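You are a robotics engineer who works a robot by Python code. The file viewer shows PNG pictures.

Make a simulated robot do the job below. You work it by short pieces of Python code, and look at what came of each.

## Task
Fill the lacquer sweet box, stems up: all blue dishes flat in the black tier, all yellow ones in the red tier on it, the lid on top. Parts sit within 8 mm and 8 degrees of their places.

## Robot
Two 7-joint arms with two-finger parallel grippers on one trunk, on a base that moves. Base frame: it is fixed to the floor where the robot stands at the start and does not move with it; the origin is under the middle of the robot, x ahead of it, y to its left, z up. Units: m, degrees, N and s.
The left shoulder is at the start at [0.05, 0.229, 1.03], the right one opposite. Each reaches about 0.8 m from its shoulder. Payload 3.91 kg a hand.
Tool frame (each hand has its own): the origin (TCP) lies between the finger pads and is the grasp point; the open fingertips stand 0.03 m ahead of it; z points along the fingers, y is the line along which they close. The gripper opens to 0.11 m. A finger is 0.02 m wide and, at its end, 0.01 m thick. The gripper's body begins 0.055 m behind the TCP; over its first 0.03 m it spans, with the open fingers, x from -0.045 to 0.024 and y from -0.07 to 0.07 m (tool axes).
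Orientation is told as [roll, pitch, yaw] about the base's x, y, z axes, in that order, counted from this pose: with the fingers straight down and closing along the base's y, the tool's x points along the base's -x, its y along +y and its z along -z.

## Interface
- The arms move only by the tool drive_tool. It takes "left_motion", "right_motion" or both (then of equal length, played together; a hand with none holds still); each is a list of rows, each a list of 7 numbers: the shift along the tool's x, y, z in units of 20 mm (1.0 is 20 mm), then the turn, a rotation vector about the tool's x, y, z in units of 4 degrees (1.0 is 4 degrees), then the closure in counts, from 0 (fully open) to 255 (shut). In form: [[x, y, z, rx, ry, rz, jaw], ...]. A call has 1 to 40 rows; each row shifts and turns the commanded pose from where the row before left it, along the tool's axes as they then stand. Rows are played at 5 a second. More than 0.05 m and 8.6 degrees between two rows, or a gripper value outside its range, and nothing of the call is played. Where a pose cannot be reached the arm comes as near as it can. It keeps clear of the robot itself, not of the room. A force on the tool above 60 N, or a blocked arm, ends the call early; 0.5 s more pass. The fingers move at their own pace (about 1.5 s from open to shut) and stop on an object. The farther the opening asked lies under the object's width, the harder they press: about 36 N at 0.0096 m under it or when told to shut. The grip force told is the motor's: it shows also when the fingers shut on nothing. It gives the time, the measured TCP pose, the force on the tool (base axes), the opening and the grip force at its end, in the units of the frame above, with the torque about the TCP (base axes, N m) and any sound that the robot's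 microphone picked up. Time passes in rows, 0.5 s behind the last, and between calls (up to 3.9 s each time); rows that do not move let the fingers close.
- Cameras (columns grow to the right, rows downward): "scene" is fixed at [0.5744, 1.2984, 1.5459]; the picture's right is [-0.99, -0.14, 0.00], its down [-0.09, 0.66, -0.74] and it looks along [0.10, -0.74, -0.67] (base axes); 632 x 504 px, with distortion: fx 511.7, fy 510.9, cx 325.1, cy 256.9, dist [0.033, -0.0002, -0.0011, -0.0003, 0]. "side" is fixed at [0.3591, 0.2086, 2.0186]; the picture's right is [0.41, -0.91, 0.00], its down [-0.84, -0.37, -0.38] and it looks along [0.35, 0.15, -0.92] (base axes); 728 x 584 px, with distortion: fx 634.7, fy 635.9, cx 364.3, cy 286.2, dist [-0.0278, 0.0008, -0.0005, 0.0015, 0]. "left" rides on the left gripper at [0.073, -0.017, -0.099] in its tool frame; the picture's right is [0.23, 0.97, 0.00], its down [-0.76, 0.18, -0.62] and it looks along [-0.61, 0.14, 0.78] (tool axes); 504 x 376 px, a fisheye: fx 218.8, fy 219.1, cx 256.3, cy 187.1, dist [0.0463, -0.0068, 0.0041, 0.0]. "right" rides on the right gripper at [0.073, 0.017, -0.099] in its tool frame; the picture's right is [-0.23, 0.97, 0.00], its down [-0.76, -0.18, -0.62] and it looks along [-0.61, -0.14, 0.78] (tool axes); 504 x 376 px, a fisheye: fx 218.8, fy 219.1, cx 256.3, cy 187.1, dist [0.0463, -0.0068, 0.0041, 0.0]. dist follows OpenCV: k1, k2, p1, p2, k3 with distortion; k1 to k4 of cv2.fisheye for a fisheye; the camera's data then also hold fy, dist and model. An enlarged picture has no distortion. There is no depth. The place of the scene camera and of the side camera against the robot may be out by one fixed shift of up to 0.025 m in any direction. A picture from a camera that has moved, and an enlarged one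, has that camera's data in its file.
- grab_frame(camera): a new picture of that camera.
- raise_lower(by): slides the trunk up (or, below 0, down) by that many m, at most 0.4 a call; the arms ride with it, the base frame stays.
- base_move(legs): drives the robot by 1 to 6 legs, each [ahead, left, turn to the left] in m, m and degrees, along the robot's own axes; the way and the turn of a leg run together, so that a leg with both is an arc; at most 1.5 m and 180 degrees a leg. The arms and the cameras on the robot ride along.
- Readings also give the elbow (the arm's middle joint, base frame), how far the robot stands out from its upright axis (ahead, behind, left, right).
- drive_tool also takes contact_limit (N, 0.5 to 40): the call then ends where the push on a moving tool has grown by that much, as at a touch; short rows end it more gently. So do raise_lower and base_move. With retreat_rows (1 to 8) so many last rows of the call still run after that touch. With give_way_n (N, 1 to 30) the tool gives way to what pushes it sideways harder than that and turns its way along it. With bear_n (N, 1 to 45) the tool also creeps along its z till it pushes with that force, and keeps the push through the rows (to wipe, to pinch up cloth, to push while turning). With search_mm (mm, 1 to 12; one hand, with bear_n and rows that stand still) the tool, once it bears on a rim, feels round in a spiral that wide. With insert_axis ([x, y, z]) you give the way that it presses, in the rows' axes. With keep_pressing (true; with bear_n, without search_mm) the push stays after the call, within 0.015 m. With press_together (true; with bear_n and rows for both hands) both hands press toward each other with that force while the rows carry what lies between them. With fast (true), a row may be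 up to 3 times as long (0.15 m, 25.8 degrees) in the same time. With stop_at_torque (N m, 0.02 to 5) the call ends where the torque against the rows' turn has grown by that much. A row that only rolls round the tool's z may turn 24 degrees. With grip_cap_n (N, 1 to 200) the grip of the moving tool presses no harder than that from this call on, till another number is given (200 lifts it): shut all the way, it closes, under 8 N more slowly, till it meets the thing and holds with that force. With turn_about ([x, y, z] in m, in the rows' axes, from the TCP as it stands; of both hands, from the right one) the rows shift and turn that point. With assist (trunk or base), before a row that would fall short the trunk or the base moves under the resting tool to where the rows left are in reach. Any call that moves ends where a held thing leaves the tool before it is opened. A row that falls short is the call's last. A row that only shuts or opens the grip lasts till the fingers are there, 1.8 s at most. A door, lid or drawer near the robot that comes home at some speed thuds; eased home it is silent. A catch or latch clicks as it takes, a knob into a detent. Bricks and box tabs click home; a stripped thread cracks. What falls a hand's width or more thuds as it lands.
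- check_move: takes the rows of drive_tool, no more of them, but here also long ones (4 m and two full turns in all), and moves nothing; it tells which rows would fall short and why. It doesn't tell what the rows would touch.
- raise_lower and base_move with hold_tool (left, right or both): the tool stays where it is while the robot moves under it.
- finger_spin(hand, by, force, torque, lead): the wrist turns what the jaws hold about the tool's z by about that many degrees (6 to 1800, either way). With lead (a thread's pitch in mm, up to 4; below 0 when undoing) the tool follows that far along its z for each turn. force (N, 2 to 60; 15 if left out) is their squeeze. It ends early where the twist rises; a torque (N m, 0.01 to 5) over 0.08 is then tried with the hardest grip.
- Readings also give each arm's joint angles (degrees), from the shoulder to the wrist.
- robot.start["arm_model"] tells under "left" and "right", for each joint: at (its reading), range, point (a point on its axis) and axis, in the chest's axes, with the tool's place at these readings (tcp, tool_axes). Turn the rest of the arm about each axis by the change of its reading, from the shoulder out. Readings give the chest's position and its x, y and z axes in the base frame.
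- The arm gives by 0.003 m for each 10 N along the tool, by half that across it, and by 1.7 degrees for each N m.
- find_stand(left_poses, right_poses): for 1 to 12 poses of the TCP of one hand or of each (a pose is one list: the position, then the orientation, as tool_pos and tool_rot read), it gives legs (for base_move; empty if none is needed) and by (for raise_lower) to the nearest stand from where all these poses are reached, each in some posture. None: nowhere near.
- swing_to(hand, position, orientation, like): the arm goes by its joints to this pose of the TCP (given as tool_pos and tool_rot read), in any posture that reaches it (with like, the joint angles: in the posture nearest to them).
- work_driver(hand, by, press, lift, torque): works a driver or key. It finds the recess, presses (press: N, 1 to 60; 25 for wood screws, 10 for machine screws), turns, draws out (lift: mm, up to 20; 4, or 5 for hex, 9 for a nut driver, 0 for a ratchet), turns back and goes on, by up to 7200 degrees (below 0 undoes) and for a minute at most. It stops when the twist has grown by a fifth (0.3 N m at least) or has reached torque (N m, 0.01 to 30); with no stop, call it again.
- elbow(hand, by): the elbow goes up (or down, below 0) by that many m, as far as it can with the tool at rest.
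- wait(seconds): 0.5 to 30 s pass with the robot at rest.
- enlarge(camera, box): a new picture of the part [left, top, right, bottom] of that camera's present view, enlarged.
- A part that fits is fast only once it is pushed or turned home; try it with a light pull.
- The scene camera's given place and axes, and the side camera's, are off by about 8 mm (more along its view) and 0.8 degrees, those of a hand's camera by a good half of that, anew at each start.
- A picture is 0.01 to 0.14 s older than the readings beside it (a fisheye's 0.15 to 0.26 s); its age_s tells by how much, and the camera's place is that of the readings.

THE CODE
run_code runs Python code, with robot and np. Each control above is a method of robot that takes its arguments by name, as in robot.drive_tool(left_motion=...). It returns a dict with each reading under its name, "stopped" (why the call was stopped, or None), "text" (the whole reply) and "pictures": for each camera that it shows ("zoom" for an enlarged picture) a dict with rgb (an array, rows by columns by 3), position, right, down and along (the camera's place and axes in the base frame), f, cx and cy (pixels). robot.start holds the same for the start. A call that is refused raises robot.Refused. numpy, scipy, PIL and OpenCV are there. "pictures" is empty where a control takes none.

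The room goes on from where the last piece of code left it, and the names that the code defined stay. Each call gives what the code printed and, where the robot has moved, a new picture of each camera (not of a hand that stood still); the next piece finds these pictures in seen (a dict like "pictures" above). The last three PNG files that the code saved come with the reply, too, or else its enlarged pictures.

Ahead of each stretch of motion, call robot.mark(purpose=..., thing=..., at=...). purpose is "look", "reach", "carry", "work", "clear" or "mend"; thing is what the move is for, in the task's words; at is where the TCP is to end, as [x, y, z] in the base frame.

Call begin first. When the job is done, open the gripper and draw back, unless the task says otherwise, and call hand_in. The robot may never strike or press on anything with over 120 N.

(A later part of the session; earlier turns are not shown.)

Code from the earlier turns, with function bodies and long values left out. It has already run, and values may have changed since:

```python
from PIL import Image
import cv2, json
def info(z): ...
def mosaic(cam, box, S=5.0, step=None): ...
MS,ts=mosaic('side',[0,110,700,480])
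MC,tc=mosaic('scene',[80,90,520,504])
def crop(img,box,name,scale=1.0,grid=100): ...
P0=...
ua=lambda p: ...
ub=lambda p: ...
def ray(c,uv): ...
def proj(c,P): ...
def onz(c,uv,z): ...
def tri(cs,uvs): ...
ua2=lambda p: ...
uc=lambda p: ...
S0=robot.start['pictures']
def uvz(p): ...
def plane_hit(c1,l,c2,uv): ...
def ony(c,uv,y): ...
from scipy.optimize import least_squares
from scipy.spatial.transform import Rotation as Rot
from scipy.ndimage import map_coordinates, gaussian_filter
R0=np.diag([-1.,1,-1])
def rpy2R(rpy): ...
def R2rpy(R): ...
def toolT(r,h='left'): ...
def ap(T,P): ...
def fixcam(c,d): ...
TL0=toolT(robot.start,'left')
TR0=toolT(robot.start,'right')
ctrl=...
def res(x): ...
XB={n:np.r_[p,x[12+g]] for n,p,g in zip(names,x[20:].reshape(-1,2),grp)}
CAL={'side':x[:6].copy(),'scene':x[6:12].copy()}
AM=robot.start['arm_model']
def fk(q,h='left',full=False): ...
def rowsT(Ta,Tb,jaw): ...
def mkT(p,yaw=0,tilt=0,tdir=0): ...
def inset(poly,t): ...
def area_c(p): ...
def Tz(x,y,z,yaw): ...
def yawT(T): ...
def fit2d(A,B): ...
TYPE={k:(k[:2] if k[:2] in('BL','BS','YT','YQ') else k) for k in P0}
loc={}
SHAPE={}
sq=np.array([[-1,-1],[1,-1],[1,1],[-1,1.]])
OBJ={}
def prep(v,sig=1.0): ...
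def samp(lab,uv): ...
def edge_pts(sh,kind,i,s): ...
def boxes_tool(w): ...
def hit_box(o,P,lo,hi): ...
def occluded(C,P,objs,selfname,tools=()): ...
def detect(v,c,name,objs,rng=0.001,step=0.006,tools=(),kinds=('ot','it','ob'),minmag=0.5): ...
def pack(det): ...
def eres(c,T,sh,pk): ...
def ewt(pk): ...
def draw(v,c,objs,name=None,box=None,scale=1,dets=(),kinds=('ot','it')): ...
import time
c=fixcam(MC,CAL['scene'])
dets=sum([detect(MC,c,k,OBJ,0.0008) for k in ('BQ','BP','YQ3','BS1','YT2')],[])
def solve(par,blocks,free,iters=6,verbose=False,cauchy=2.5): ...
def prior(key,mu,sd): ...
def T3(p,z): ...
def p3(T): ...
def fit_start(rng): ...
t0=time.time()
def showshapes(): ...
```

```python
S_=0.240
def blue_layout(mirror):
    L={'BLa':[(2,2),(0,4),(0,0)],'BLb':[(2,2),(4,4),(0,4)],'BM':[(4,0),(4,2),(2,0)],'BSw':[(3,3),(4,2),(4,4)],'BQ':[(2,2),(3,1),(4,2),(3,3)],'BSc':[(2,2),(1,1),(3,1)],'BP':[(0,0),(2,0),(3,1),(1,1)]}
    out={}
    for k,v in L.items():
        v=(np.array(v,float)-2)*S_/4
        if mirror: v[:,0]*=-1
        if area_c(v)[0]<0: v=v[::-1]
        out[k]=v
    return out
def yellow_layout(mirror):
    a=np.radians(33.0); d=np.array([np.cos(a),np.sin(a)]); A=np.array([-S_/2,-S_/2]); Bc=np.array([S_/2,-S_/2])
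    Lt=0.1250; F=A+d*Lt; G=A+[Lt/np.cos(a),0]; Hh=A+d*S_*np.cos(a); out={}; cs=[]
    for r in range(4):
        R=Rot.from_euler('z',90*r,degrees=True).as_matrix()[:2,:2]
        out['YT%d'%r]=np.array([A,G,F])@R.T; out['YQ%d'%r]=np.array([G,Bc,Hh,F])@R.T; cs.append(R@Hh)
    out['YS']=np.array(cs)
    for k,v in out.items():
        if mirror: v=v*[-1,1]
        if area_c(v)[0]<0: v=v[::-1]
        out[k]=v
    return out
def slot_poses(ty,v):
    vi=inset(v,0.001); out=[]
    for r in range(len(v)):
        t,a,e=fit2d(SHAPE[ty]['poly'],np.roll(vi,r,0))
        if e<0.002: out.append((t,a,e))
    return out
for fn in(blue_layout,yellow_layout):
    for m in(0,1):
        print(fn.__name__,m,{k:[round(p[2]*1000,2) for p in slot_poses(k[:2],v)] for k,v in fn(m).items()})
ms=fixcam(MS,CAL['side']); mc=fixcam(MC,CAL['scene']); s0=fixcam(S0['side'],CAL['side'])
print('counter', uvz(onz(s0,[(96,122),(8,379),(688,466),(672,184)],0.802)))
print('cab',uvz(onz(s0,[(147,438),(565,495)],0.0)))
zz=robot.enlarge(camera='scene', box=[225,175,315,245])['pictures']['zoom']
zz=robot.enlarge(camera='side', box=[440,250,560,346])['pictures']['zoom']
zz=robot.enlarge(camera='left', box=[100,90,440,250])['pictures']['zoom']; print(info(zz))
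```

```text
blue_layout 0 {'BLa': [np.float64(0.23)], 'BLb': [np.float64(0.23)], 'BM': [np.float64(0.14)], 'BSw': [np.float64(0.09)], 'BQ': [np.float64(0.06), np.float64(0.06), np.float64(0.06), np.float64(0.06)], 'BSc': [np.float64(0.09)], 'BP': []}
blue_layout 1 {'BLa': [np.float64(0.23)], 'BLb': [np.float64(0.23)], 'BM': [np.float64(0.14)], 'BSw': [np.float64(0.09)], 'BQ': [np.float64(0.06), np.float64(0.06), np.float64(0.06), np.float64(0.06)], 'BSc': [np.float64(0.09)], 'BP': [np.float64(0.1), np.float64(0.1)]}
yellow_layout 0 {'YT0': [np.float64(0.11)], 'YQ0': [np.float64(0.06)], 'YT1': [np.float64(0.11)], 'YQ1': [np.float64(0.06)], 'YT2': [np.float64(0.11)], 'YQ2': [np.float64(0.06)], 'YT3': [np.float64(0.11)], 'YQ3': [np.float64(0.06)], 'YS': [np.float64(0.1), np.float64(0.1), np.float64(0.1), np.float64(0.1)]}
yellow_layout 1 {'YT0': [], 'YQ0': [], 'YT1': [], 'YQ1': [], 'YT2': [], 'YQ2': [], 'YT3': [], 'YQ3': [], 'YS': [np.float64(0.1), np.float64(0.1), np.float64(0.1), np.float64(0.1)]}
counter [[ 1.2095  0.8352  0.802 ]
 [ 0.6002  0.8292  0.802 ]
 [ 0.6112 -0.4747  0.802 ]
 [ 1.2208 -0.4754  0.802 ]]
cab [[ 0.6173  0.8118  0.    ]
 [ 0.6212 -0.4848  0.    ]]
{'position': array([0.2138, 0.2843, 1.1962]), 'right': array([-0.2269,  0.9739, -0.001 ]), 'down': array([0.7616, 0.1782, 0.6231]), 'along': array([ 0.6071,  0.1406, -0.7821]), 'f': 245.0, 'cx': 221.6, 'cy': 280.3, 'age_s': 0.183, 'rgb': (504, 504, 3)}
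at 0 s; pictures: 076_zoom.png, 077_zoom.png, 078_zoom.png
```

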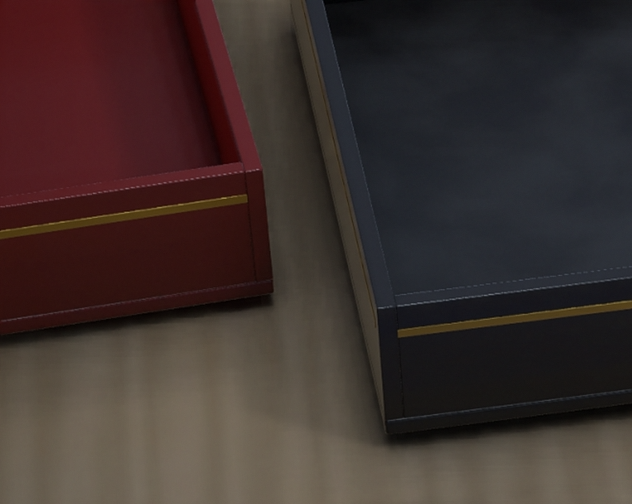

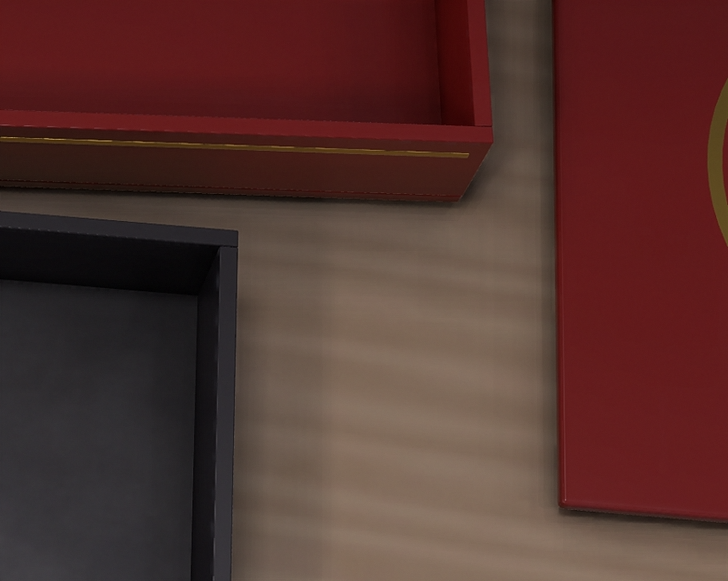

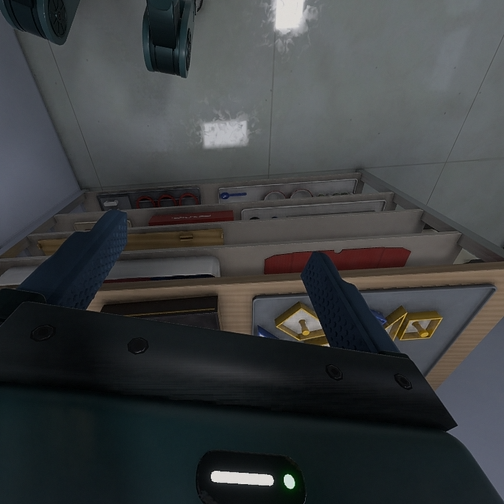

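```python
print('knee from hand cam',onz(zz,[(168,76),(143,60),(192,50)],0.42))
LB=blue_layout(1); LY=yellow_layout(0)
wrap=lambda a:(np.asarray(a)+180)%360-180
import itertools
def assign(layout,pieces,tierT,rot,pref=-20):
    Tt=tierT@Tz(0,0,0,90*rot); best={}
    for ty in sorted(set(TYPE[k] for k in pieces)):
        ps=[k for k in pieces if TYPE[k]==ty]; sl=[s for s in layout if s[:2]==ty]; opts=[]
        for perm in itertools.permutations(sl):
            a={}
            for k,s in zip(ps,perm):
                c=[(abs(wrap(yawT(Tt)+p[1]-yawT(OBJ[k])-pref)),float(wrap(yawT(Tt)+p[1]-yawT(OBJ[k]))),s,Tz(0,0,0,90*rot)@Tz(p[0][0],p[0][1],0,p[1])) for p in slot_poses(ty,layout[s])]
                a[k]=min(c,key=lambda q:q[0])
            opts.append((sum(v[0]**2 for v in a.values()),a))
        best.update(min(opts,key=lambda q:q[0])[1])
    return best
blue=[k for k in P0 if k[0]=='B']; yel=[k for k in P0 if k[0]=='Y']
for rot in range(4):
    a=assign(LB,blue,OBJ['blk'],rot); print(rot,{k:(v[2],round(v[1]),(v[3][:2,3]*1000).round().tolist()) for k,v in a.items()})
a=assign(LY,yel,OBJ['blk'],0); print({k:(v[2],round(v[1]),(v[3][:2,3]*1000).round().tolist()) for k,v in a.items()})
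```

```text
knee from hand cam [[0.2267 0.1525 0.42  ]
 [0.211  0.0922 0.42  ]
 [0.1676 0.2023 0.42  ]]
0 {'BL1': ('BLb', 2, [-1.0, 70.0]), 'BL2': ('BLa', 92, [70.0, 1.0]), 'BM': ('BM', 122, [-85.0, -85.0]), 'BP': ('BP', -28, [30.0, -90.0]), 'BQ': ('BQ', -43, [-60.0, 0.0]), 'BS1': ('BSc', -73, [0.0, -35.0]), 'BS2': ('BSw', 32, [-95.0, 60.0])}
1 {'BL1': ('BLa', 2, [-1.0, 70.0]), 'BL2': ('BLb', -88, [-70.0, -1.0]), 'BM': ('BM', -148, [85.0, -85.0]), 'BP': ('BP', 62, [90.0, 30.0]), 'BQ': ('BQ', -43, [0.0, -60.0]), 'BS1': ('BSw', -73, [-60.0, -95.0]), 'BS2': ('BSc', -148, [35.0, 0.0])}
2 {'BL1': ('BLa', 92, [-70.0, -1.0]), 'BL2': ('BLb', 2, [1.0, -70.0]), 'BM': ('BM', -58, [85.0, 85.0]), 'BP': ('BP', -28, [-30.0, 90.0]), 'BQ': ('BQ', -43, [60.0, 0.0]), 'BS1': ('BSw', 17, [95.0, -60.0]), 'BS2': ('BSc', -58, [-0.0, 35.0])}
3 {'BL1': ('BLb', -88, [70.0, 1.0]), 'BL2': ('BLa', 2, [1.0, -70.0]), 'BM': ('BM', 32, [-85.0, 85.0]), 'BP': ('BP', 62, [-90.0, -30.0]), 'BQ': ('BQ', -43, [0.0, 60.0]), 'BS1': ('BSw', 107, [60.0, 95.0]), 'BS2': ('BSc', 32, [-35.0, -0.0])}
{'YQ1': ('YQ0', -58, [46.0, -76.0]), 'YQ2': ('YQ3', 32, [-76.0, -46.0]), 'YQ3': ('YQ1', 17, [76.0, 46.0]), 'YQ4': ('YQ2', 77, [-46.0, 76.0]), 'YS': ('YS', -58, [-0.0, -0.0]), 'YT1': ('YT2', -43, [23.0, 91.0]), 'YT2': ('YT0', 17, [-23.0, -91.0]), 'YT3': ('YT1', -118, [91.0, -23.0]), 'YT4': ('YT3', -58, [-91.0, 23.0])}
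at 0 s; pictures: none, as the robot has not moved
```

```python
TH=17.0; th0=np.radians(TH); U=np.array([np.cos(th0),np.sin(th0),0]); Vv=np.array([-np.sin(th0),np.cos(th0),0])
AB=assign(LB,blue,OBJ['blk'],2); AY=assign(LY,yel,OBJ['blk'],0)
def gripT(Tobj,yaw,tilt=0,above=0.002):
    """tool pose gripping the stem; the lowest fingertip corner 'above' over the rim; tilt leans fingertips toward tool +x side"""
    T=mkT([0,0,0],yaw,tilt,yaw+180); zt=above+0.010*abs(np.sin(np.radians(tilt)))
    c=Tobj[:3,3]+[0,0,0.0105]; L=(0.0105-zt)/np.cos(np.radians(tilt))
    T[:3,3]=c+T[:3,2]*(L-0.03); return T
def up(T,d): T=T.copy(); T[2,3]+=d; return T
def emulate(stand,plan,A,tierT,verbose=True):
    Ts=np.linalg.inv(Tz(*stand)); out=[]
    TRp=mkT([0.27,-0.33,1.0],0)
    seqs=[]
    cur=TL0; 
    for i in range(0,len(plan),2):
        way=[Ts@up(gripT(OBJ['BL2'],TH+70),0.15)]
        for k,phi,tilt in plan[i:i+2]:
            G=gripT(OBJ[k],TH+phi,tilt); Tp=tierT@A[k][3]; Tp=up(Tp,-0.024); Pl=Tp@np.linalg.inv(OBJ[k])@G
            way+=[Ts@T for T in(up(G,0.06),G,up(G,0.08),up(Pl,0.06),Pl,up(Pl,0.06))]
        rows=[];prev=TL0
        for T in way: rows.append(rowsT(prev,T,180)); prev=T
        rr=[rowsT(TR0,TRp,0)]+[[0]*7]*(len(rows)-1)
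        try: print([p[0] for p in plan[i:i+2]],robot.check_move(left_motion=rows,right_motion=rr)['text'])
        except Exception as e: print('E',e)
def standuv(u,v,psi,dz): p=u*U+v*Vv; return (p[0],p[1],dz,TH+psi)
planB=[('BL2',70,0),('BL1',72,0),('BM',164,0),('BP',130,0),('BS1',185,18),('BQ',170,0),('BS2',170,0)]
planY=[('YQ4',100,0),('YT4',170,0),('YQ2',165,18),('YT2',170,0),('YQ1',175,10),('YT3',180,0),('YQ3',100,0),('YT1',180,15),('YS',140,0)]
st=standuv(0.35,0.227,-30,0.14); print(st)
emulate(st,planB,AB,OBJ['blk']); emulate(st,planY,AY,up(OBJ['blk'],0.05))
```

```text
(np.float64(0.2683382876150011), np.float64(0.31941127625656696), 0.14, -13.0)
['BL2', 'BL1'] left hand would fall short: row 5, 6, 7, 8, 11, 12, 13 (row 5: joint 1, 2 at its end (1 is at the shoulder); short by 0.166 m and 1.0 degrees; another posture of the arm reaches the last pose; with assist the robot looks for a place from which the rows are in reach)
['BM', 'BP'] left hand would fall short: row 5, 6, 7, 11, 12, 13 (row 5: joint 1, 2 at its end (1 is at the shoulder); short by 0.01 m and 1.0 degrees; another posture of the arm reaches the last pose; with assist the robot looks for a place from which the rows are in reach)
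['BS1', 'BQ'] left hand would fall short: row 3, 5, 6, 7, 8, 11, 12, 13 (row 3: joint 1 at its end (1 is at the shoulder); short by 0.008 m and 0.0 degrees; another posture of the arm reaches the last pose; with assist the robot looks for a place from which the rows are in reach)
['BS2'] left hand would fall short: row 5, 6, 7 (row 5: joint 1, 2 at its end (1 is at the shoulder); short by 0.063 m and 5.0 degrees; another posture of the arm reaches the last pose; with assist the robot looks for a place from which the rows are in reach)
['YQ4', 'YT4'] left hand would fall short: row 2, 4, 5, 6, 7, 11, 12, 13 (row 2: joint 4 at its end (1 is at the shoulder); short by 0.006 m and 1.0 degrees; the last pose is in reach with the trunk moved by 0.05 m; with assist the robot looks for a place from which the rows are in reach)
['YQ2', 'YT2'] left hand would fall short: row 2, 3, 4, 5, 6, 7, 8, 9, 11, 12, 13 (row 2: joint 1, 2 at its end (1 is at the shoulder); short by 0.013 m and 4.0 degrees; another posture of the arm reaches the last pose; with assist the robot looks for a place from which the rows are in reach)
['YQ1', 'YT3'] left hand would fall short: row 3, 5, 6, 7, 8, 11, 12, 13 (row 3: joint 1 at its end (1 is at the shoulder); short by 0.031 m and 0.0 degrees; another posture of the arm reaches the last pose; with assist the robot looks for a place from which the rows are in reach)
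['YQ3', 'YT1'] left hand would fall short: row 5, 6, 7, 9 (row 5: joint 1, 2 at its end (1 is at the shoulder); short by 0.024 m and 1.0 degrees; another posture of the arm reaches the last pose; with assist the robot looks for a place from which the rows are in reach)
['YS'] left hand would fall short: row 5, 6, 7 (row 5: joint 1, 2 at its end (1 is at the shoulder); short by 0.079 m and 8.0 degrees; another posture of the arm reaches the last pose; with assist the robot looks for a place from which the rows are in reach)
at 0 s; pictures: scene, side
```

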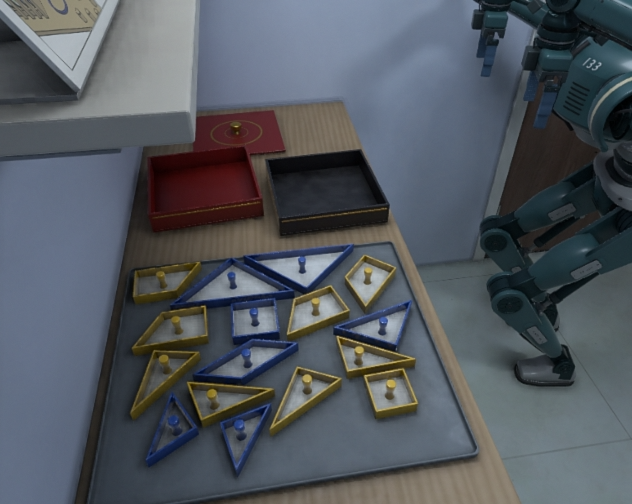

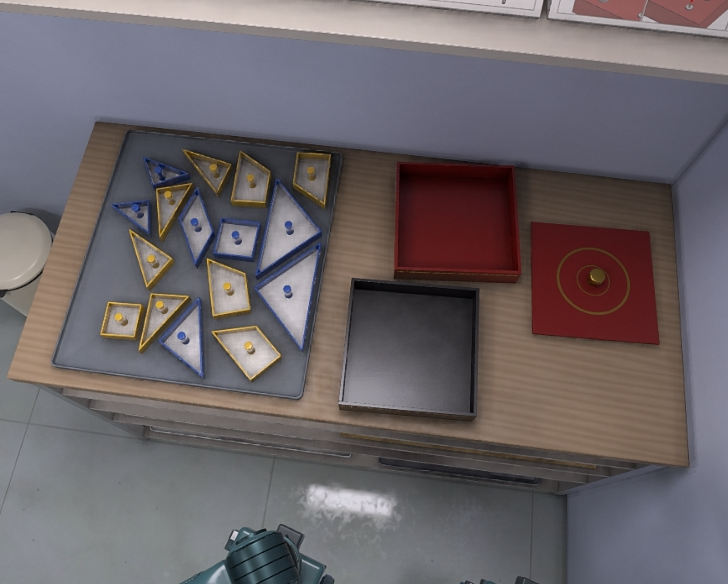

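```python
def Rx(a,d): return Rot.from_rotvec(np.array(a,float)*np.radians(d)).as_matrix()
print(np.round([fk(np.eye(7)[i]*10)[:3,:3]@fk(np.zeros(7))[:3,:3].T for i in range(7)],2)[:,[2,0,1],[1,2,0]])
def ik_all(T,h='left',sw=np.arange(-180,180,5)):
    """T in chest frame; analytic postures over the swivel (0 elbow down, 90 out, 180 up)"""
    m=1 if h=='left' else -1; M=np.diag([1,m,1.]); R=M@T[:3,:3]@M; p=M@T[:3,3]
    sh=np.array([.05,.229,0]); w=p-0.19*R[:,2]-sh; d=np.linalg.norm(w)
    l1=np.hypot(.31,.02); l2=np.hypot(.30,.02); c=(d*d-l1*l1-l2*l2)/(2*l1*l2)
    if abs(c)>1: return d,[]
    q4=np.degrees(np.arccos(c))+np.degrees(np.arctan2(.02,.31)+np.arctan2(.02,.30))
    R4=Rx([0,-1,0],q4); e0=np.array([.02,0,-.31]); w0=e0+R4@np.array([-.02,0,-.30])
    n=w/d; dn=np.array([0,0,-1.]); dn=dn-n*(dn@n); dn/=np.linalg.norm(dn); lf=np.cross(n,dn); 
    n0=w0/d; a0=e0-n0*(e0@n0); a0/=np.linalg.norm(a0); F0=np.c_[n0,a0,np.cross(n0,a0)]; out=[]
    for s in sw:
        a=np.cos(np.radians(s))*dn+np.sin(np.radians(s))*lf; R3=np.c_[n,a,np.cross(n,a)]@F0.T
        e=Rot.from_matrix(R3).as_euler('YXZ',degrees=True); q1,q2,q3=-e[0],e[1],e[2]
        Rw=(R3@R4).T@R@R0.T; e=Rot.from_matrix(Rw).as_euler('ZYZ',degrees=True)
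        q=np.array([q1,q2,q3,q4,e[0],e[1],e[2]])
        out.append((s,q,M@(sh+R3@e0)))
    return d,out
d,o=ik_all(fk(AM['left']['at']),sw=[110,120,130]); print(d,o)
for s,q,e in o: print(np.abs(fk(q)-fk(AM['left']['at'])).max())
```

```text
[[ 0.   -0.17 -0.  ]
 [ 0.17  0.    0.  ]
 [ 0.    0.    0.17]
 [-0.   -0.17  0.  ]
 [-0.   -0.    0.17]
 [-0.   -0.17  0.  ]
 [-0.    0.    0.17]]
0.35669287455877224 [(110, array([-174.0779,   53.383 , -151.641 ,  116.1341,  138.5334,   99.2392,   38.0219]), array([0.0476, 0.4722, 0.1933])), (120, array([-168.9164,   45.7223, -161.0783,  116.1341,  142.8673,   93.7813,   31.3204]), array([0.0261, 0.4464, 0.2206])), (130, array([-165.9861,   37.657 , -168.5318,  116.1341,  147.7981,   88.8791,   24.2415]), array([0.009 , 0.4152, 0.2452]))]
1.948459478845007
1.9913086813713243
1.9992325373064563
at 0 s; pictures: none, as the robot has not moved
```

```python
_ik=ik_all
def iks(T,h='left',sw=np.arange(-180,180,5)):
    d,o=_ik(T,h,sw); out=[]
    for s,q,e in o:
        q=q.copy(); q[4]=wrap(q[4]-180); q[6]=wrap(q[6]+180); out.append((s,q,e))
    return d,out
RNG=np.array(AM['left']['range'])
def margin(q): return np.minimum(q-RNG[:,0],RNG[:,1]-q)
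for s,q,e in iks(fk(AM['right']['at'],'right'),'right',sw=[110,120,130,140])[1]: print(q,np.abs(fk(q,'right')-fk(AM['right']['at'],'right')).max())
def report(Tc,label,h='left'):
    d,o=iks(Tc,h); ok=[(s,q,e) for s,q,e in o if margin(q).min()>4 and s>-30]
    if not ok: print(label,'d',round(d,3),'NONE'); return
    b=max(ok,key=lambda a:np.delete(margin(a[1]),3).min())
    print(label,'d',round(d,3),'swivel',ok[0][0],ok[-1][0],'best',b[0],b[1].round().astype(int).tolist())
def survey(stand,plan,A,tierT):
    Ts=np.linalg.inv(up(Tz(*stand),1.0308))
    for k,phi,tilt in plan:
        G=gripT(OBJ[k],TH+phi,tilt); Tp=up(tierT@A[k][3],-0.024); Pl=Tp@np.linalg.inv(OBJ[k])@G
        report(Ts@G,k+' pick'); report(Ts@up(G,0.06),'    above'); report(Ts@up(Pl,0.055),'    hover')
survey(st,planB,AB,OBJ['blk']); survey(st,planY,AY,up(OBJ['blk'],0.05))
```

```text
[126.102   13.8122 -88.1828  93.0062 -54.1589  97.7808 -97.6591] 0.00011516456504582325
[ 133.44     13.4937  -96.9257   93.0062  -47.7841   92.0601 -102.3091] 0.00011222800305585153
[ 140.6193   12.1023 -105.5266   93.0062  -40.9623   86.9093 -107.5685] 0.0001089865805223056
[ 147.4631    9.6959 -113.8309   93.0062  -33.6417   82.445  -113.447 ] 0.00010558282005331537
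BL2 pick d 0.372 swivel 50 115 best 100 [81, 69, -103, 113, -101, 72, -34]
    above d 0.356 swivel 60 110 best 100 [98, 71, -112, 116, -94, 76, -35]
    hover d 0.491 swivel 50 150 best 95 [88, 11, -98, 81, -91, 81, -8]
BL1 pick d 0.5 swivel 30 125 best 100 [80, 59, -98, 78, -92, 73, -59]
    above d 0.489 swivel 50 120 best 100 [92, 61, -104, 81, -87, 78, -58]
    hover d 0.397 swivel 60 150 best 105 [96, 18, -108, 106, -89, 73, 102]
BM pick d 0.267 swivel 55 175 best 70 [-51, 43, 41, 136, -123, 97, 23]
    above d 0.245 NONE
    hover d 0.425 swivel 55 135 best 100 [93, 40, -104, 99, -90, 77, 15]
BP pick d 0.495 swivel 30 115 best 105 [75, 83, -96, 79, -88, 70, -23]
    above d 0.483 swivel 50 105 best 95 [60, 85, -69, 83, -91, 81, -23]
    hover d 0.342 swivel 60 135 best 100 [94, 38, -106, 119, -94, 76, 34]
BS1 pick d 0.573 swivel 20 130 best 105 [64, 76, -84, 48, -84, 54, 7]
    above d 0.563 swivel 20 115 best 100 [79, 80, -91, 54, -87, 61, 9]
    hover d 0.518 swivel 50 145 best 105 [92, 8, -107, 72, -99, 83, 118]
BQ pick d 0.462 swivel 40 115 best 100 [70, 77, -89, 89, -94, 72, 33]
    above d 0.449 swivel 55 105 best 100 [98, 79, -111, 93, -89, 77, 33]
    hover d 0.467 swivel 50 140 best 105 [95, 24, -108, 88, -85, 74, 40]
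BS2 pick d 0.557 swivel -25 120 best 110 [69, 84, -92, 56, -78, 69, -10]
    above d 0.548 swivel 30 105 best 100 [74, 87, -86, 60, -85, 79, -8]
    hover d 0.403 swivel 60 140 best 100 [93, 29, -104, 105, -91, 77, 38]
YQ4 pick d 0.249 swivel 55 105 best 100 [55, 85, -86, 139, -116, 73, 8]
    above d 0.226 NONE
    hover d 0.339 swivel 65 145 best 105 [104, 34, -108, 120, -84, 76, 111]
YT4 pick d 0.337 swivel 50 175 best 70 [-47, 47, 47, 121, -118, 96, 17]
    above d 0.32 swivel 60 175 best 70 [-52, 52, 58, 124, -109, 102, 20]
    hover d 0.362 swivel 65 160 best 105 [102, 21, -104, 115, -84, 76, 54]
YQ2 pick d 0.573 swivel 25 135 best 95 [76, 45, -90, 48, -97, 59, 20]
    above d 0.563 swivel -25 130 best 95 [84, 48, -93, 54, -96, 65, 22]
    hover d 0.429 swivel 80 160 best 110 [103, 2, -106, 98, -90, 87, 143]
YT2 pick d 0.569 swivel -25 130 best 110 [79, 74, -102, 50, -77, 70, -5]
    above d 0.559 swivel -25 115 best 105 [95, 77, -111, 55, -80, 77, -3]
    hover d 0.495 swivel 55 155 best 100 [95, 7, -99, 79, -83, 83, 109]
YQ1 pick d 0.56 swivel -25 130 best 100 [76, 60, -93, 55, -91, 65, 21]
    above d 0.55 swivel -25 125 best 100 [88, 62, -100, 59, -89, 70, 22]
    hover d 0.479 swivel 40 145 best 100 [96, 17, -100, 84, -89, 74, 35]
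YT3 pick d 0.435 swivel 45 175 best 75 [-38, 62, 39, 97, -112, 90, 19]
    above d 0.422 swivel 55 175 best 75 [-45, 66, 51, 100, -106, 96, 21]
    hover d 0.501 swivel 55 145 best 110 [102, 19, -111, 77, -75, 76, -33]
YQ3 pick d 0.353 swivel 50 100 best 100 [-22, 87, 0, 117, -103, 72, -21]
    above d 0.337 swivel 60 90 best 90 [-40, 83, 31, 121, -99, 85, -23]
    hover d 0.44 swivel 60 140 best 105 [102, 33, -108, 95, -81, 78, 27]
YT1 pick d 0.569 swivel 20 130 best 100 [71, 66, -87, 51, -91, 60, 16]
    above d 0.558 swivel -25 125 best 100 [86, 69, -98, 56, -89, 65, 18]
    hover d 0.316 swivel 55 130 best 100 [101, 47, -105, 125, -102, 74, 68]
YS pick d 0.351 swivel 50 175 best 65 [-50, 36, 59, 117, -120, 100, -31]
    above d 0.335 swivel 60 70 best 65 [-54, 40, 69, 121, -112, 106, -27]
    hover d 0.427 swivel 65 145 best 105 [101, 23, -106, 99, -82, 77, 6]
at 0 s; pictures: none, as the robot has not moved
```

```python
LOG=[]
def show(r,h='left'):
    print('t',r['clock'],'stopped',r['stopped'],'|',h,r[h+'_tool_pos'],r[h+'_tool_rot'],'F',r[h+'_force'],'M',r[h+'_moment'],'w',r[h+'_gripper_width'],r[h+'_grasp_force'])
    print('   q',r[h+'_joint angles'],'elbow',r[h+'_elbow'],'chest',r['chest position'],'base',r['robot x, y, heading'])
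    extra=[l for l in r['text'].split('\n') if not any(l.startswith(a) for a in('left_','right_','clock','trunk tr','robot x','stands out','chest '))]
    if extra: print('   ',extra)
robot.mark(purpose='reach',thing='blue dishes',at=[0.288,0.302,1.256])
r=robot.raise_lower(by=0.16); LAST=r; print(r['text'])
z1=robot.enlarge(camera='scene', box=[440,100,632,420])['pictures']['zoom']
z2=robot.enlarge(camera='left', box=[100,0,400,220])['pictures']['zoom']
```

```text
clock: 2.5
left_tool_pos: [0.2873, 0.302, 1.2558]
left_tool_rot: [0.0, -0.1, 0.1]
left_force: [0.6, 0.2, -0.1]
left_moment: [0.02, -0.02, -0.04]
left_gripper_width: 0.11
left_grasp_force: 0.1
left_joint angles: [3.2, 124.2, 32.7, 115.8, -42.7, 101.6, -139.7]
left_elbow: [0.057, 0.4803, 1.3716]
right_tool_pos: [0.353, 0.0078, 1.2322]
right_tool_rot: [0.0, 0.0, 0.0]
right_force: [-0.2, -0.6, -0.8]
right_moment: [0.0, -0.03, 0.03]
right_gripper_width: 0.11
right_grasp_force: 0.0
right_joint angles: [112.3, 11.3, -71.4, 92.7, -65.5, 110.3, -90.4]
right_elbow: [0.332, -0.2734, 1.3112]
trunk travel left (down, up): [-0.41, 0.093]
robot x, y, heading: [0.0034, -0.0001, -0.1]
stands out: [0.406, 0.295, 0.554, 0.332]
chest position: [0.0004, 0.0005, 1.1879]
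chest axes: [[1.0, 0.0, -0.0001], [0.0, 1.0, 0.0], [0.0001, 0.0, 1.0]]
at 3 s; pictures: scene, right, left, side, 090_zoom.png, 091_zoom.png
```

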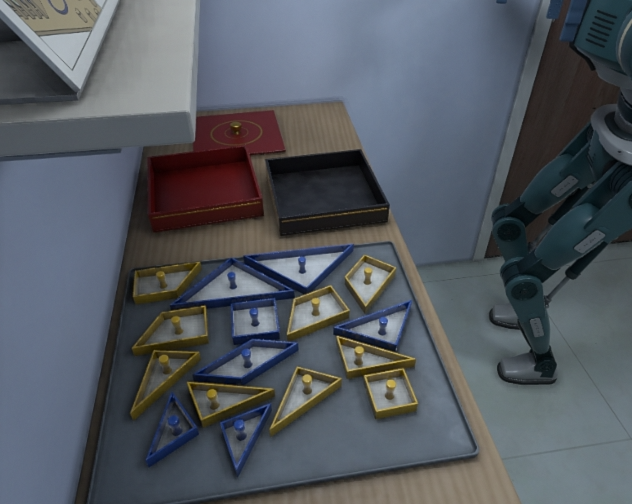

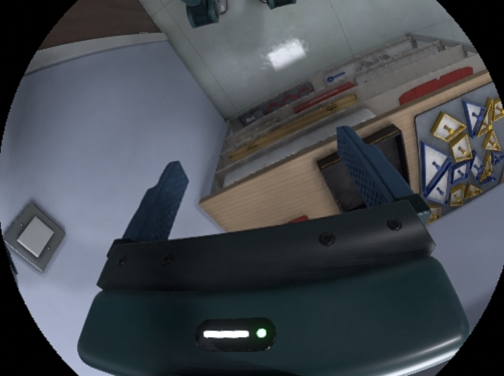

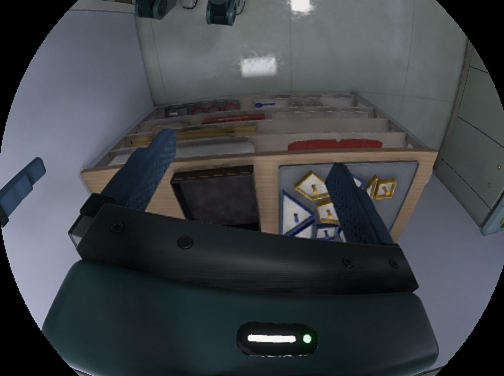

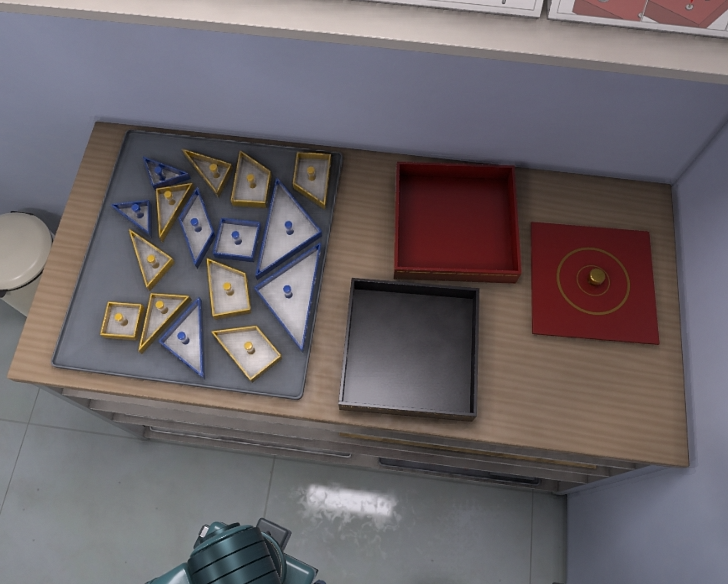

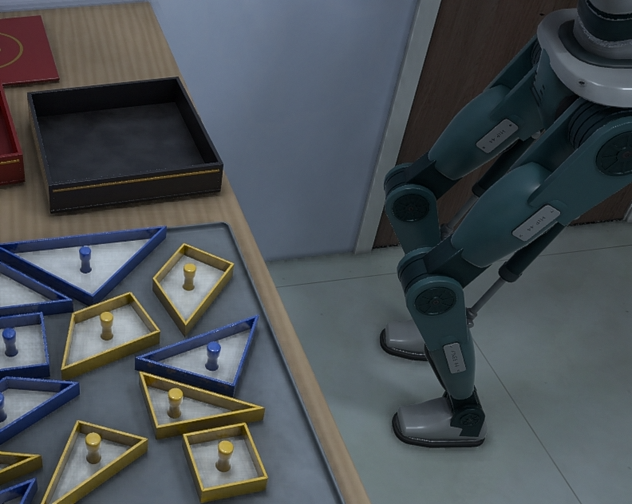

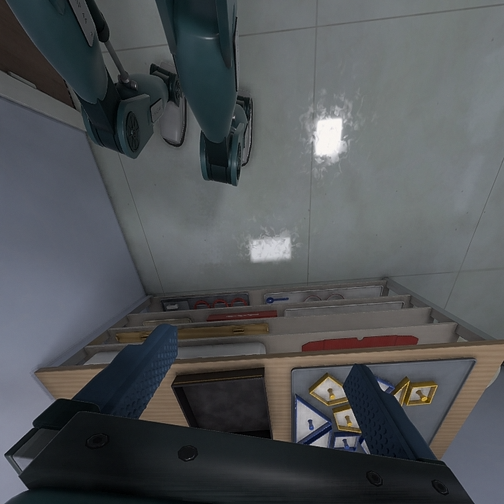

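```python
c=fixcam(z1,CAL['scene'])
print('knee',tri([c,z2],[(436,298),(235,158)]),onz(z2,[(238,183),(203,180)],0.47),'toe',onz(c,[(392,430)],0.02),onz(z2,[(246,164)],0.02))
st=standuv(0.355,0.225,-26,0.157); print(st)
planB=[('BL2',80,0),('BL1',80,0),('BM',175,-12),('BP',130,0),('BS1',190,20),('BQ',170,0),('BS2',190,10)]
planY=[('YQ4',150,-12),('YT4',190,0),('YQ2',170,20),('YT2',190,10),('YQ1',180,12),('YT3',180,0),('YQ3',120,0),('YT1',185,18),('YS',160,0)]
def report(Tc,label,h='left'):
    d,o=iks(Tc,h); ok=[(s,q,e) for s,q,e in o if margin(q).min()>4 and s>-30]
    if not ok: print(label,'d',round(d,3),'NONE'); return
    b=min(ok,key=lambda a:abs(a[1][5]-98)+0.01*a[0])
    print(label,'d',round(d,3),'swivel',ok[0][0],ok[-1][0],'low',b[0],b[1].round().astype(int).tolist())
survey(st,planB,AB,OBJ['blk']); survey(st,planY[:3],AY,up(OBJ['blk'],0.05))
Tc=up(Tz(*st),1.0308); G=up(gripT(OBJ['BL2'],TH+80),0.07)
for s,q,e in iks(np.linalg.inv(Tc)@G,sw=[60,70,80,90])[1]:
    q0=np.array(r['left_joint angles']); print(s,q.round())
    print(uvz(np.array([(Tc@fk(q0+(q-q0)*a))[:3,3] for a in np.linspace(0,1,7)])).round(2).tolist())
```

```text
knee (array([0.1345, 0.1776, 0.467 ]), np.float64(0.002076330741644152)) [[0.1849 0.1929 0.47  ]
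 [0.2012 0.0959 0.47  ]] toe [[0.1113 0.1484 0.02  ]] [[0.1043 0.1693 0.02  ]]
(np.float64(0.27370455480426176), np.float64(0.3189605252682545), 0.157, -9.0)
BL2 pick d 0.386 swivel 45 120 low 65 [29, 53, -39, 109, -122, 97, -35]
    above d 0.369 swivel 60 120 low 70 [41, 58, -45, 113, -111, 100, -30]
    hover d 0.504 swivel 40 150 low 65 [68, 4, -74, 76, -115, 98, -5]
BL1 pick d 0.513 swivel -25 130 low 55 [43, 42, -35, 73, -127, 97, -61]
    above d 0.5 swivel 45 125 low 65 [55, 49, -47, 78, -115, 98, -55]
    hover d 0.411 swivel 55 155 low 70 [67, 14, -80, 103, -111, 99, 103]
BM pick d 0.315 swivel 65 95 low 80 [-43, 61, 27, 125, -110, 96, 41]
    above d 0.293 swivel 70 85 low 85 [-58, 68, 47, 130, -98, 97, 44]
    hover d 0.479 swivel 65 140 low 85 [78, 27, -87, 84, -96, 98, 20]
BP pick d 0.504 swivel -25 120 low 55 [19, 54, -4, 76, -127, 98, -33]
    above d 0.491 swivel 45 110 low 65 [24, 65, -13, 81, -115, 99, -27]
    hover d 0.357 swivel 60 140 low 75 [67, 33, -79, 116, -109, 96, 28]
BS1 pick d 0.573 swivel 20 135 low 20 [34, 43, 20, 48, -159, 78, -5]
    above d 0.56 swivel 20 120 low 20 [37, 46, 20, 55, -158, 87, -3]
    hover d 0.537 swivel 40 145 low 75 [74, 1, -82, 65, -126, 98, 114]
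BQ pick d 0.473 swivel 35 120 low 60 [24, 54, -18, 86, -123, 97, 24]
    above d 0.459 swivel 50 115 low 70 [35, 64, -31, 90, -111, 97, 29]
    hover d 0.481 swivel 45 145 low 65 [65, 17, -69, 84, -115, 99, 33]
BS2 pick d 0.53 swivel 20 120 low 20 [19, 41, 35, 67, -159, 97, -7]
    above d 0.518 swivel -25 105 low 45 [11, 57, 22, 72, -134, 97, 7]
    hover d 0.381 swivel 45 145 low 65 [59, 27, -70, 110, -123, 97, 53]
YQ4 pick d 0.303 swivel 65 115 low 75 [17, 64, -38, 128, -113, 99, 47]
    above d 0.28 swivel 70 110 low 80 [33, 71, -46, 133, -100, 100, 52]
    hover d 0.346 swivel 55 140 low 65 [61, 34, -64, 119, -101, 98, 151]
YT4 pick d 0.346 swivel 50 165 low 65 [-37, 47, 37, 119, -123, 98, 36]
    above d 0.326 swivel 60 175 low 75 [-51, 58, 50, 123, -109, 97, 43]
    hover d 0.374 swivel 65 160 low 80 [79, 17, -84, 112, -99, 96, 72]
YQ2 pick d 0.579 swivel -25 140 low -25 [55, 5, 33, 45, 159, 76, -11]
    above d 0.566 swivel -25 135 low -25 [58, 4, 32, 52, 159, 85, -12]
    hover d 0.447 swivel 80 150 low 95 [90, -3, -97, 94, -102, 99, 145]
60 [  34.   52.  -32.  114. -116.  109.  -33.]
[[0.75, 0.37, 1.26], [0.79, 0.42, 1.21], [0.82, 0.45, 1.16], [0.84, 0.45, 1.09], [0.85, 0.43, 1.02], [0.85, 0.38, 0.97], [0.85, 0.31, 0.93]]
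70 [  43.   58.  -45.  114. -110.  101.  -30.]
[[0.75, 0.37, 1.26], [0.79, 0.42, 1.22], [0.82, 0.44, 1.16], [0.84, 0.45, 1.09], [0.85, 0.42, 1.02], [0.85, 0.37, 0.97], [0.85, 0.31, 0.93]]
80 [  57.   63.  -63.  114. -104.   93.  -27.]
[[0.75, 0.37, 1.26], [0.79, 0.42, 1.21], [0.82, 0.44, 1.16], [0.84, 0.44, 1.09], [0.85, 0.41, 1.02], [0.85, 0.37, 0.97], [0.85, 0.31, 0.93]]
90 [ 75.  66. -85. 114. -99.  84. -26.]
[[0.75, 0.37, 1.26], [0.79, 0.42, 1.21], [0.82, 0.45, 1.15], [0.84, 0.44, 1.08], [0.85, 0.4, 1.02], [0.85, 0.35, 0.97], [0.85, 0.31, 0.93]]
at 3 s; pictures: none, as the robot has not moved
```

```python
st=standuv(0.32,0.255,-35,0.157); print(st)
planB=[('BL2',80,0),('BL1',80,0),('BM',160,0),('BP',130,0),('BS1',190,22),('BQ',170,0),('BS2',190,8)]
planY=[('YQ4',130,0),('YT4',190,0),('YQ2',170,22),('YT2',190,10),('YQ1',180,14),('YT3',180,0),('YQ3',120,0),('YT1',185,20),('YS',160,0)]
survey(st,planB,AB,OBJ['blk']); survey(st,planY,AY,up(OBJ['blk'],0.05))
```

```text
(np.float64(0.23146273720387345), np.float64(0.3374166582818498), 0.157, -18.0)
BL2 pick d 0.395 swivel 45 120 low 65 [20, 56, -27, 107, -121, 97, -36]
    above d 0.378 swivel 55 115 low 70 [31, 63, -33, 111, -111, 100, -31]
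    hover d 0.513 swivel 40 145 low 65 [68, 12, -70, 74, -115, 98, -6]
BL1 pick d 0.521 swivel -25 130 low 50 [37, 44, -22, 71, -132, 99, -64]
    above d 0.508 swivel 40 125 low 65 [50, 55, -40, 75, -115, 98, -56]
    hover d 0.419 swivel 55 145 low 70 [66, 22, -76, 101, -111, 98, 102]
BM pick d 0.283 swivel 50 175 low 65 [-46, 39, 39, 132, -127, 99, 19]
    above d 0.259 swivel 60 175 low 75 [-58, 50, 53, 137, -112, 98, 27]
    hover d 0.448 swivel 50 130 low 70 [62, 40, -64, 93, -111, 97, 4]
BP pick d 0.51 swivel -25 115 low 55 [9, 56, 9, 74, -127, 97, -33]
    above d 0.497 swivel 45 105 low 65 [9, 67, 4, 79, -115, 98, -27]
    hover d 0.365 swivel 60 135 low 70 [59, 39, -68, 114, -111, 100, 26]
BS1 pick d 0.572 swivel 20 130 low 20 [27, 47, 31, 49, -159, 76, -4]
    above d 0.559 swivel 20 115 low 20 [29, 50, 30, 55, -158, 85, -2]
    hover d 0.545 swivel 0 145 low 75 [74, 8, -80, 61, -128, 98, 113]
BQ pick d 0.48 swivel 30 120 low 55 [15, 53, -2, 84, -127, 99, 21]
    above d 0.466 swivel 50 110 low 70 [22, 68, -15, 88, -111, 97, 29]
    hover d 0.49 swivel 45 140 low 65 [65, 24, -65, 81, -115, 99, 32]
BS2 pick d 0.541 swivel -25 115 low -25 [38, 32, 67, 63, 159, 97, -30]
    above d 0.529 swivel -25 95 low 45 [2, 59, 34, 68, -134, 98, 7]
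    hover d 0.397 swivel 45 135 low 65 [58, 33, -65, 107, -121, 98, 51]
YQ4 pick d 0.273 swivel 50 105 low 65 [-17, 55, -1, 135, -128, 99, 21]
    above d 0.248 swivel 60 95 low 75 [-14, 69, 2, 140, -112, 98, 30]
    hover d 0.36 swivel 65 140 low 80 [76, 38, -80, 115, -99, 96, 138]
YT4 pick d 0.35 swivel 50 175 low 65 [-42, 43, 45, 118, -123, 98, 37]
    above d 0.331 swivel 60 175 low 75 [-57, 52, 58, 122, -109, 96, 44]
    hover d 0.382 swivel 65 150 low 75 [74, 25, -77, 110, -102, 100, 70]
YQ2 pick d 0.581 swivel -25 135 low -25 [55, 12, 38, 44, 160, 74, -10]
    above d 0.568 swivel -25 130 low -25 [58, 12, 36, 51, 159, 83, -11]
    hover d 0.455 swivel 80 160 low 100 [93, 4, -101, 91, -100, 97, 144]
YT2 pick d 0.547 swivel -25 125 low -25 [42, 28, 60, 60, 159, 94, -22]
    above d 0.535 swivel -25 110 low 35 [19, 54, 23, 65, -145, 99, 9]
    hover d 0.515 swivel 60 150 low 85 [84, 5, -87, 73, -104, 97, 129]
YQ1 pick d 0.565 swivel -25 135 low -25 [50, 19, 46, 53, 159, 86, -13]
    above d 0.553 swivel -25 125 low -25 [54, 19, 44, 58, 157, 95, -14]
    hover d 0.485 swivel 25 145 low 55 [64, 16, -57, 83, -127, 97, 29]
YT3 pick d 0.447 swivel 40 175 low 60 [-26, 52, 39, 93, -124, 98, 15]
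    above d 0.432 swivel 55 175 low 70 [-39, 61, 48, 97, -111, 98, 21]
    hover d 0.523 swivel 50 140 low 70 [75, 21, -70, 70, -108, 99, -38]
YQ3 pick d 0.372 swivel 45 105 low 65 [-14, 57, 11, 113, -122, 98, -12]
    above d 0.354 swivel 60 95 low 75 [-19, 69, 17, 117, -109, 96, -6]
    hover d 0.462 swivel 60 135 low 75 [74, 35, -72, 89, -103, 98, 44]
YT1 pick d 0.568 swivel 25 135 low 25 [35, 43, 14, 51, -158, 79, 6]
    above d 0.555 swivel 25 125 low 25 [37, 45, 13, 57, -157, 87, 7]
    hover d 0.321 swivel 50 130 low 65 [53, 45, -55, 124, -126, 100, 61]
YS pick d 0.359 swivel 50 175 low 65 [-50, 34, 57, 115, -122, 98, -8]
    above d 0.341 swivel 60 70 low 70 [-58, 39, 67, 120, -112, 100, -3]
    hover d 0.448 swivel 60 140 low 75 [75, 26, -75, 93, -103, 99, 22]
at 3 s; pictures: none, as the robot has not moved
```

```python
def leg(cur,tgt):
    th=np.radians(wrap(tgt[2]-cur[2])); h=np.radians(cur[2]); d=np.array([[np.cos(h),np.sin(h)],[-np.sin(h),np.cos(h)]])@(np.array(tgt[:2])-cur[:2])
    V=np.eye(2) if abs(th)<1e-4 else np.array([[np.sin(th),-(1-np.cos(th))],[1-np.cos(th),np.sin(th)]])/th
    a=np.linalg.solve(V,d); return [float(a[0]),float(a[1]),float(np.degrees(th))]
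st=standuv(0.32,0.258,-33,0.157); lg=leg([0.001,0,0],[st[0],st[1],st[3]]); print(st,lg)
robot.mark(purpose='reach',thing='blue dishes',at=ap(Tz(st[0],st[1],0,st[3]),[0.2873,0.302,1.256])[0].tolist())
r=robot.base_move(legs=[lg]); LAST=r; print(r['text'])
```

```text
(np.float64(0.23058562208970523), np.float64(0.3402855725497389), 0.157, -16.0) [0.18057888696905422, 0.3701275457985909, -16.0]
clock: 6.6
left_tool_pos: [0.5868, 0.5498, 1.2567]
left_tool_rot: [0.0, 0.1, -16.1]
left_force: [0.1, 1.3, 0.1]
left_moment: [-0.01, -0.03, 0.02]
left_gripper_width: 0.11
left_grasp_force: 0.2
left_joint angles: [3.2, 124.2, 32.7, 115.8, -42.7, 101.6, -139.7]
left_elbow: [0.417, 0.7849, 1.3722]
right_tool_pos: [0.5681, 0.2498, 1.2325]
right_tool_rot: [0.0, 0.0, -16.1]
right_force: [0.7, 0.0, -0.4]
right_moment: [-0.01, -0.01, 0.01]
right_gripper_width: 0.11
right_grasp_force: 0.0
right_joint angles: [112.4, 11.3, -71.3, 92.7, -65.4, 110.4, -90.4]
right_elbow: [0.47, -0.01, 1.3098]
trunk travel left (down, up): [-0.408, 0.095]
robot x, y, heading: [0.2302, 0.3386, -15.9]
stands out: [0.406, 0.295, 0.554, 0.332]
chest position: [0.2271, 0.3391, 1.1879]
chest axes: [[0.9609, -0.277, -0.0001], [0.277, 0.9609, -0.0002], [0.0002, 0.0001, 1.0]]
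at 7 s; pictures: scene, right, left, side
```

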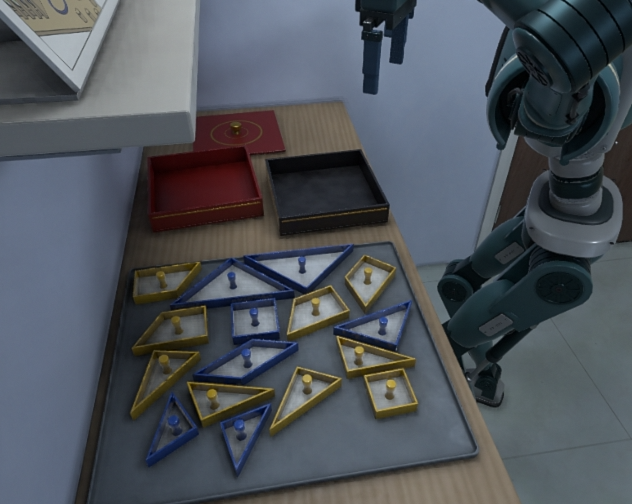

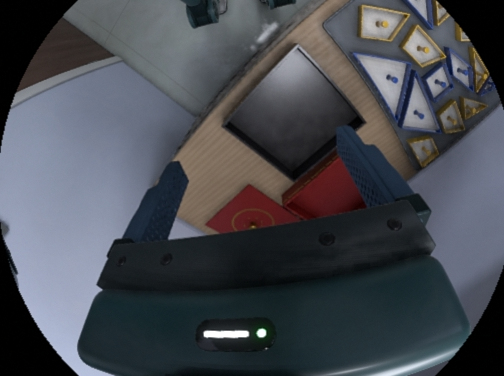

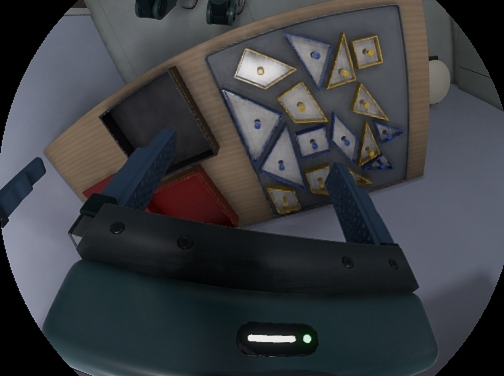

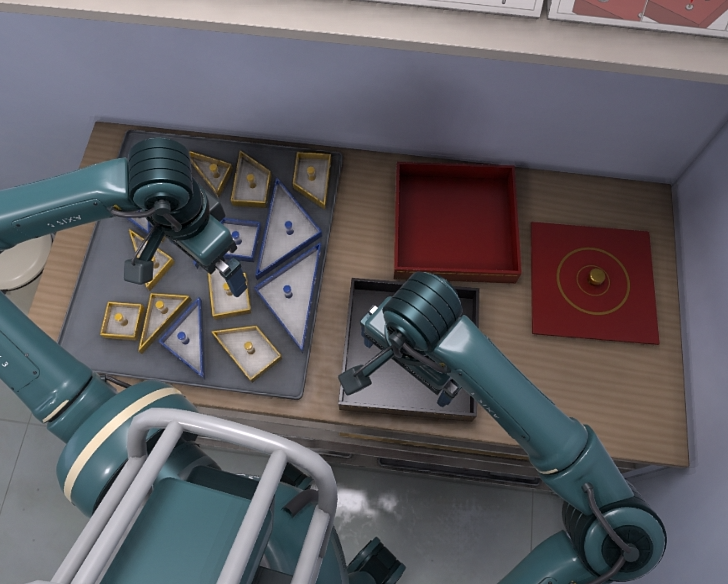

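```python
def tiles_for(cam,base,P,S,pad=6):
    H,W=base['rgb'].shape[:2]; uv=proj(base,P); ok=((P-base['position'])@base['along']>0.02)&(uv[:,0]>0)&(uv[:,0]<W)&(uv[:,1]>0)&(uv[:,1]<H); uv=uv[ok]
    if len(uv)==0: return None,[]
    x0,y0=np.maximum(np.floor(uv.min(0)-pad),0); x1,y1=np.minimum(np.ceil(uv.max(0)+pad),[W,H]); w,h=W/S,H/S
    nx=max(1,int(np.ceil((x1-x0-w)/(w*0.88)))+1); ny=max(1,int(np.ceil((y1-y0-h)/(h*0.88)))+1)
    xs=np.linspace(x0,x1-w,nx) if nx>1 else [(x0+x1-w)/2]; ys=np.linspace(y0,y1-h,ny) if ny>1 else [(y0+y1-h)/2]; out=[]
    for y in ys:
        for x in xs:
            x=np.clip(x,0,W-w); y=np.clip(y,0,H-h)
            if ((uv[:,0]>x-pad)&(uv[:,0]<x+w+pad)&(uv[:,1]>y-pad)&(uv[:,1]<y+h+pad)).any(): out.append([int(x),int(y),int(x+w),int(y+h)])
    return (x0,y0,x1,y1),out
MOUNT={}
for h in('left','right'):
    b=robot.start['pictures'][h]; Tt=toolT(robot.start,h); A=np.c_[b['right'],b['down'],b['along']]; u,s_,vt=np.linalg.svd(Tt[:3,:3].T@A)
    M=np.eye(4); M[:3,:3]=u@vt; M[:3,3]=ap(np.linalg.inv(Tt),b['position'])[0]; MOUNT[h]=M; CAL[h]=np.zeros(6)
def camT(b):
    A=np.c_[b['right'],b['down'],b['along']]; u,s_,vt=np.linalg.svd(A); T=np.eye(4); T[:3,:3]=u@vt; T[:3,3]=b['position']; return T
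def dT(d):
    T=np.eye(4); T[:3,:3]=Rot.from_rotvec(d[3:6]).as_matrix(); T[:3,3]=d[:3]; return T
def handcam(v,h,Tt,cal):
    M=MOUNT[h].copy(); M[:3,:3]=Rot.from_rotvec(cal[3:6]).as_matrix()@M[:3,:3]; M[:3,3]+=cal[:3]; T=Tt@M
    c=dict(v); c['position']=T[:3,3]; c['right'],c['down'],c['along']=T[:3,:3].T; return c
def shoot(cam,P,S):
    base=robot.grab_frame(camera=cam)['pictures'][cam]; fish=cam in('left','right')
    Tt=camT(base)@np.linalg.inv(MOUNT[cam]) if fish else None
    cb=handcam(base,cam,Tt,CAL[cam]) if fish else fixcam(base,CAL[cam])
    box,tl=tiles_for(cam,cb,P,S)
    if box is None: return None
    x0,y0,x1,y1=box; Wm,Hm=int((x1-x0)*S),int((y1-y0)*S)
    v=dict(cam=cam,position=base['position'],right=base['right'],down=base['down'],along=base['along'],f=base['f']*S,fy=base['fy']*S,cx=(base['cx']-x0)*S,cy=(base['cy']-y0)*S,Tt=Tt)
    if fish: v.update(model='fisheye',dist=base['dist'])
    loc=dict(v,position=np.zeros(3),right=np.array([1.,0,0]),down=np.array([0,1.,0]),along=np.array([0,0,1.]))
    g=8; gx,gy=np.meshgrid(np.arange(0,Wm+g,g),np.arange(0,Hm+g,g)); d=ray(loc,np.c_[gx.ravel(),gy.ravel()]); d[:,2]=np.maximum(d[:,2],0.05)
    X,Y=np.meshgrid(np.arange(Wm,dtype=np.float32)/g,np.arange(Hm,dtype=np.float32)/g)
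    xn=map_coordinates((d[:,0]/d[:,2]).reshape(gx.shape),[Y,X],order=1).astype(np.float32); yn=map_coordinates((d[:,1]/d[:,2]).reshape(gx.shape),[Y,X],order=1).astype(np.float32)
    acc=np.zeros((Hm,Wm,3),np.float32); wt=np.zeros((Hm,Wm),np.float32)
    for b in tl:
        try: z=robot.enlarge(camera=cam,box=b)['pictures']['zoom']
        except robot.Refused as e: continue
        hh,ww=z['rgb'].shape[:2]; mx=xn*z['f']+z['cx']; my=yn*z['f']+z['cy']
        w=np.clip(np.minimum(mx-1,ww-2-mx),0,30)*np.clip(np.minimum(my-1,hh-2-my),0,30)*(z['f']/v['f'])**4
        acc+=cv2.remap(z['rgb'].astype(np.float32),mx.astype(np.float32),my.astype(np.float32),cv2.INTER_CUBIC,borderMode=cv2.BORDER_REPLICATE)*w[...,None]; wt+=w
    v['rgb']=np.clip(acc/np.maximum(wt,1e-6)[...,None],0,255).astype(np.uint8); v['ntiles']=len(tl)
    return v
def outline(objs,n=9):
    return np.vstack([ap(T,edge_pts(SHAPE[TYPE[k]],kd,i,np.linspace(0,1,n))) for k,T in objs.items() for kd in('ot','ob') for i in range(len(SHAPE[TYPE[k]]['poly']))]+[T[:3,3][None] for T in objs.values()])
def tips(T,w): return ap(T,[[x,s*y,z] for x in(-.012,.012) for s in(-1,1) for y in(w/2,w/2+.012) for z in(0.0,0.03)])
t0=time.time()
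TL=toolT(r,'left'); TR=toolT(r,'right')
V1={'left':shoot('left',np.vstack([outline(OBJ),tips(TL,.11)]),4),'right':shoot('right',np.vstack([outline(OBJ),tips(TR,.11)]),4),
    'side':shoot('side',np.vstack([tips(TL,.11),tips(TR,.11)]),6),'scene':shoot('scene',np.vstack([tips(TR,.11)]),6)}
R1=r
print(time.time()-t0,{k:(v['rgb'].shape,v['ntiles']) for k,v in V1.items()}); print(V1['left']['Tt']-TL)
for h,n in(('left','a.png'),('right','b.png')): draw(V1[h],handcam(V1[h],h,V1[h]['Tt'],CAL[h]),OBJ,n,kinds=('ot',))
Image.fromarray(V1['side']['rgb']).save('c.png')
```

```text
27.85917043685913 {'left': ((904, 1284, 3), 9), 'right': ((972, 1440, 3), 12), 'side': ((1236, 1854, 3), 7), 'scene': ((270, 282, 3), 1)}
[[-0.0007 -0.0023  0.004  -0.0004]
 [-0.0023  0.0007  0.0006  0.002 ]
 [-0.0037  0.0017  0.     -0.002 ]
 [ 0.      0.      0.      0.    ]]
at 7 s; pictures: a.png, b.png, c.png
```

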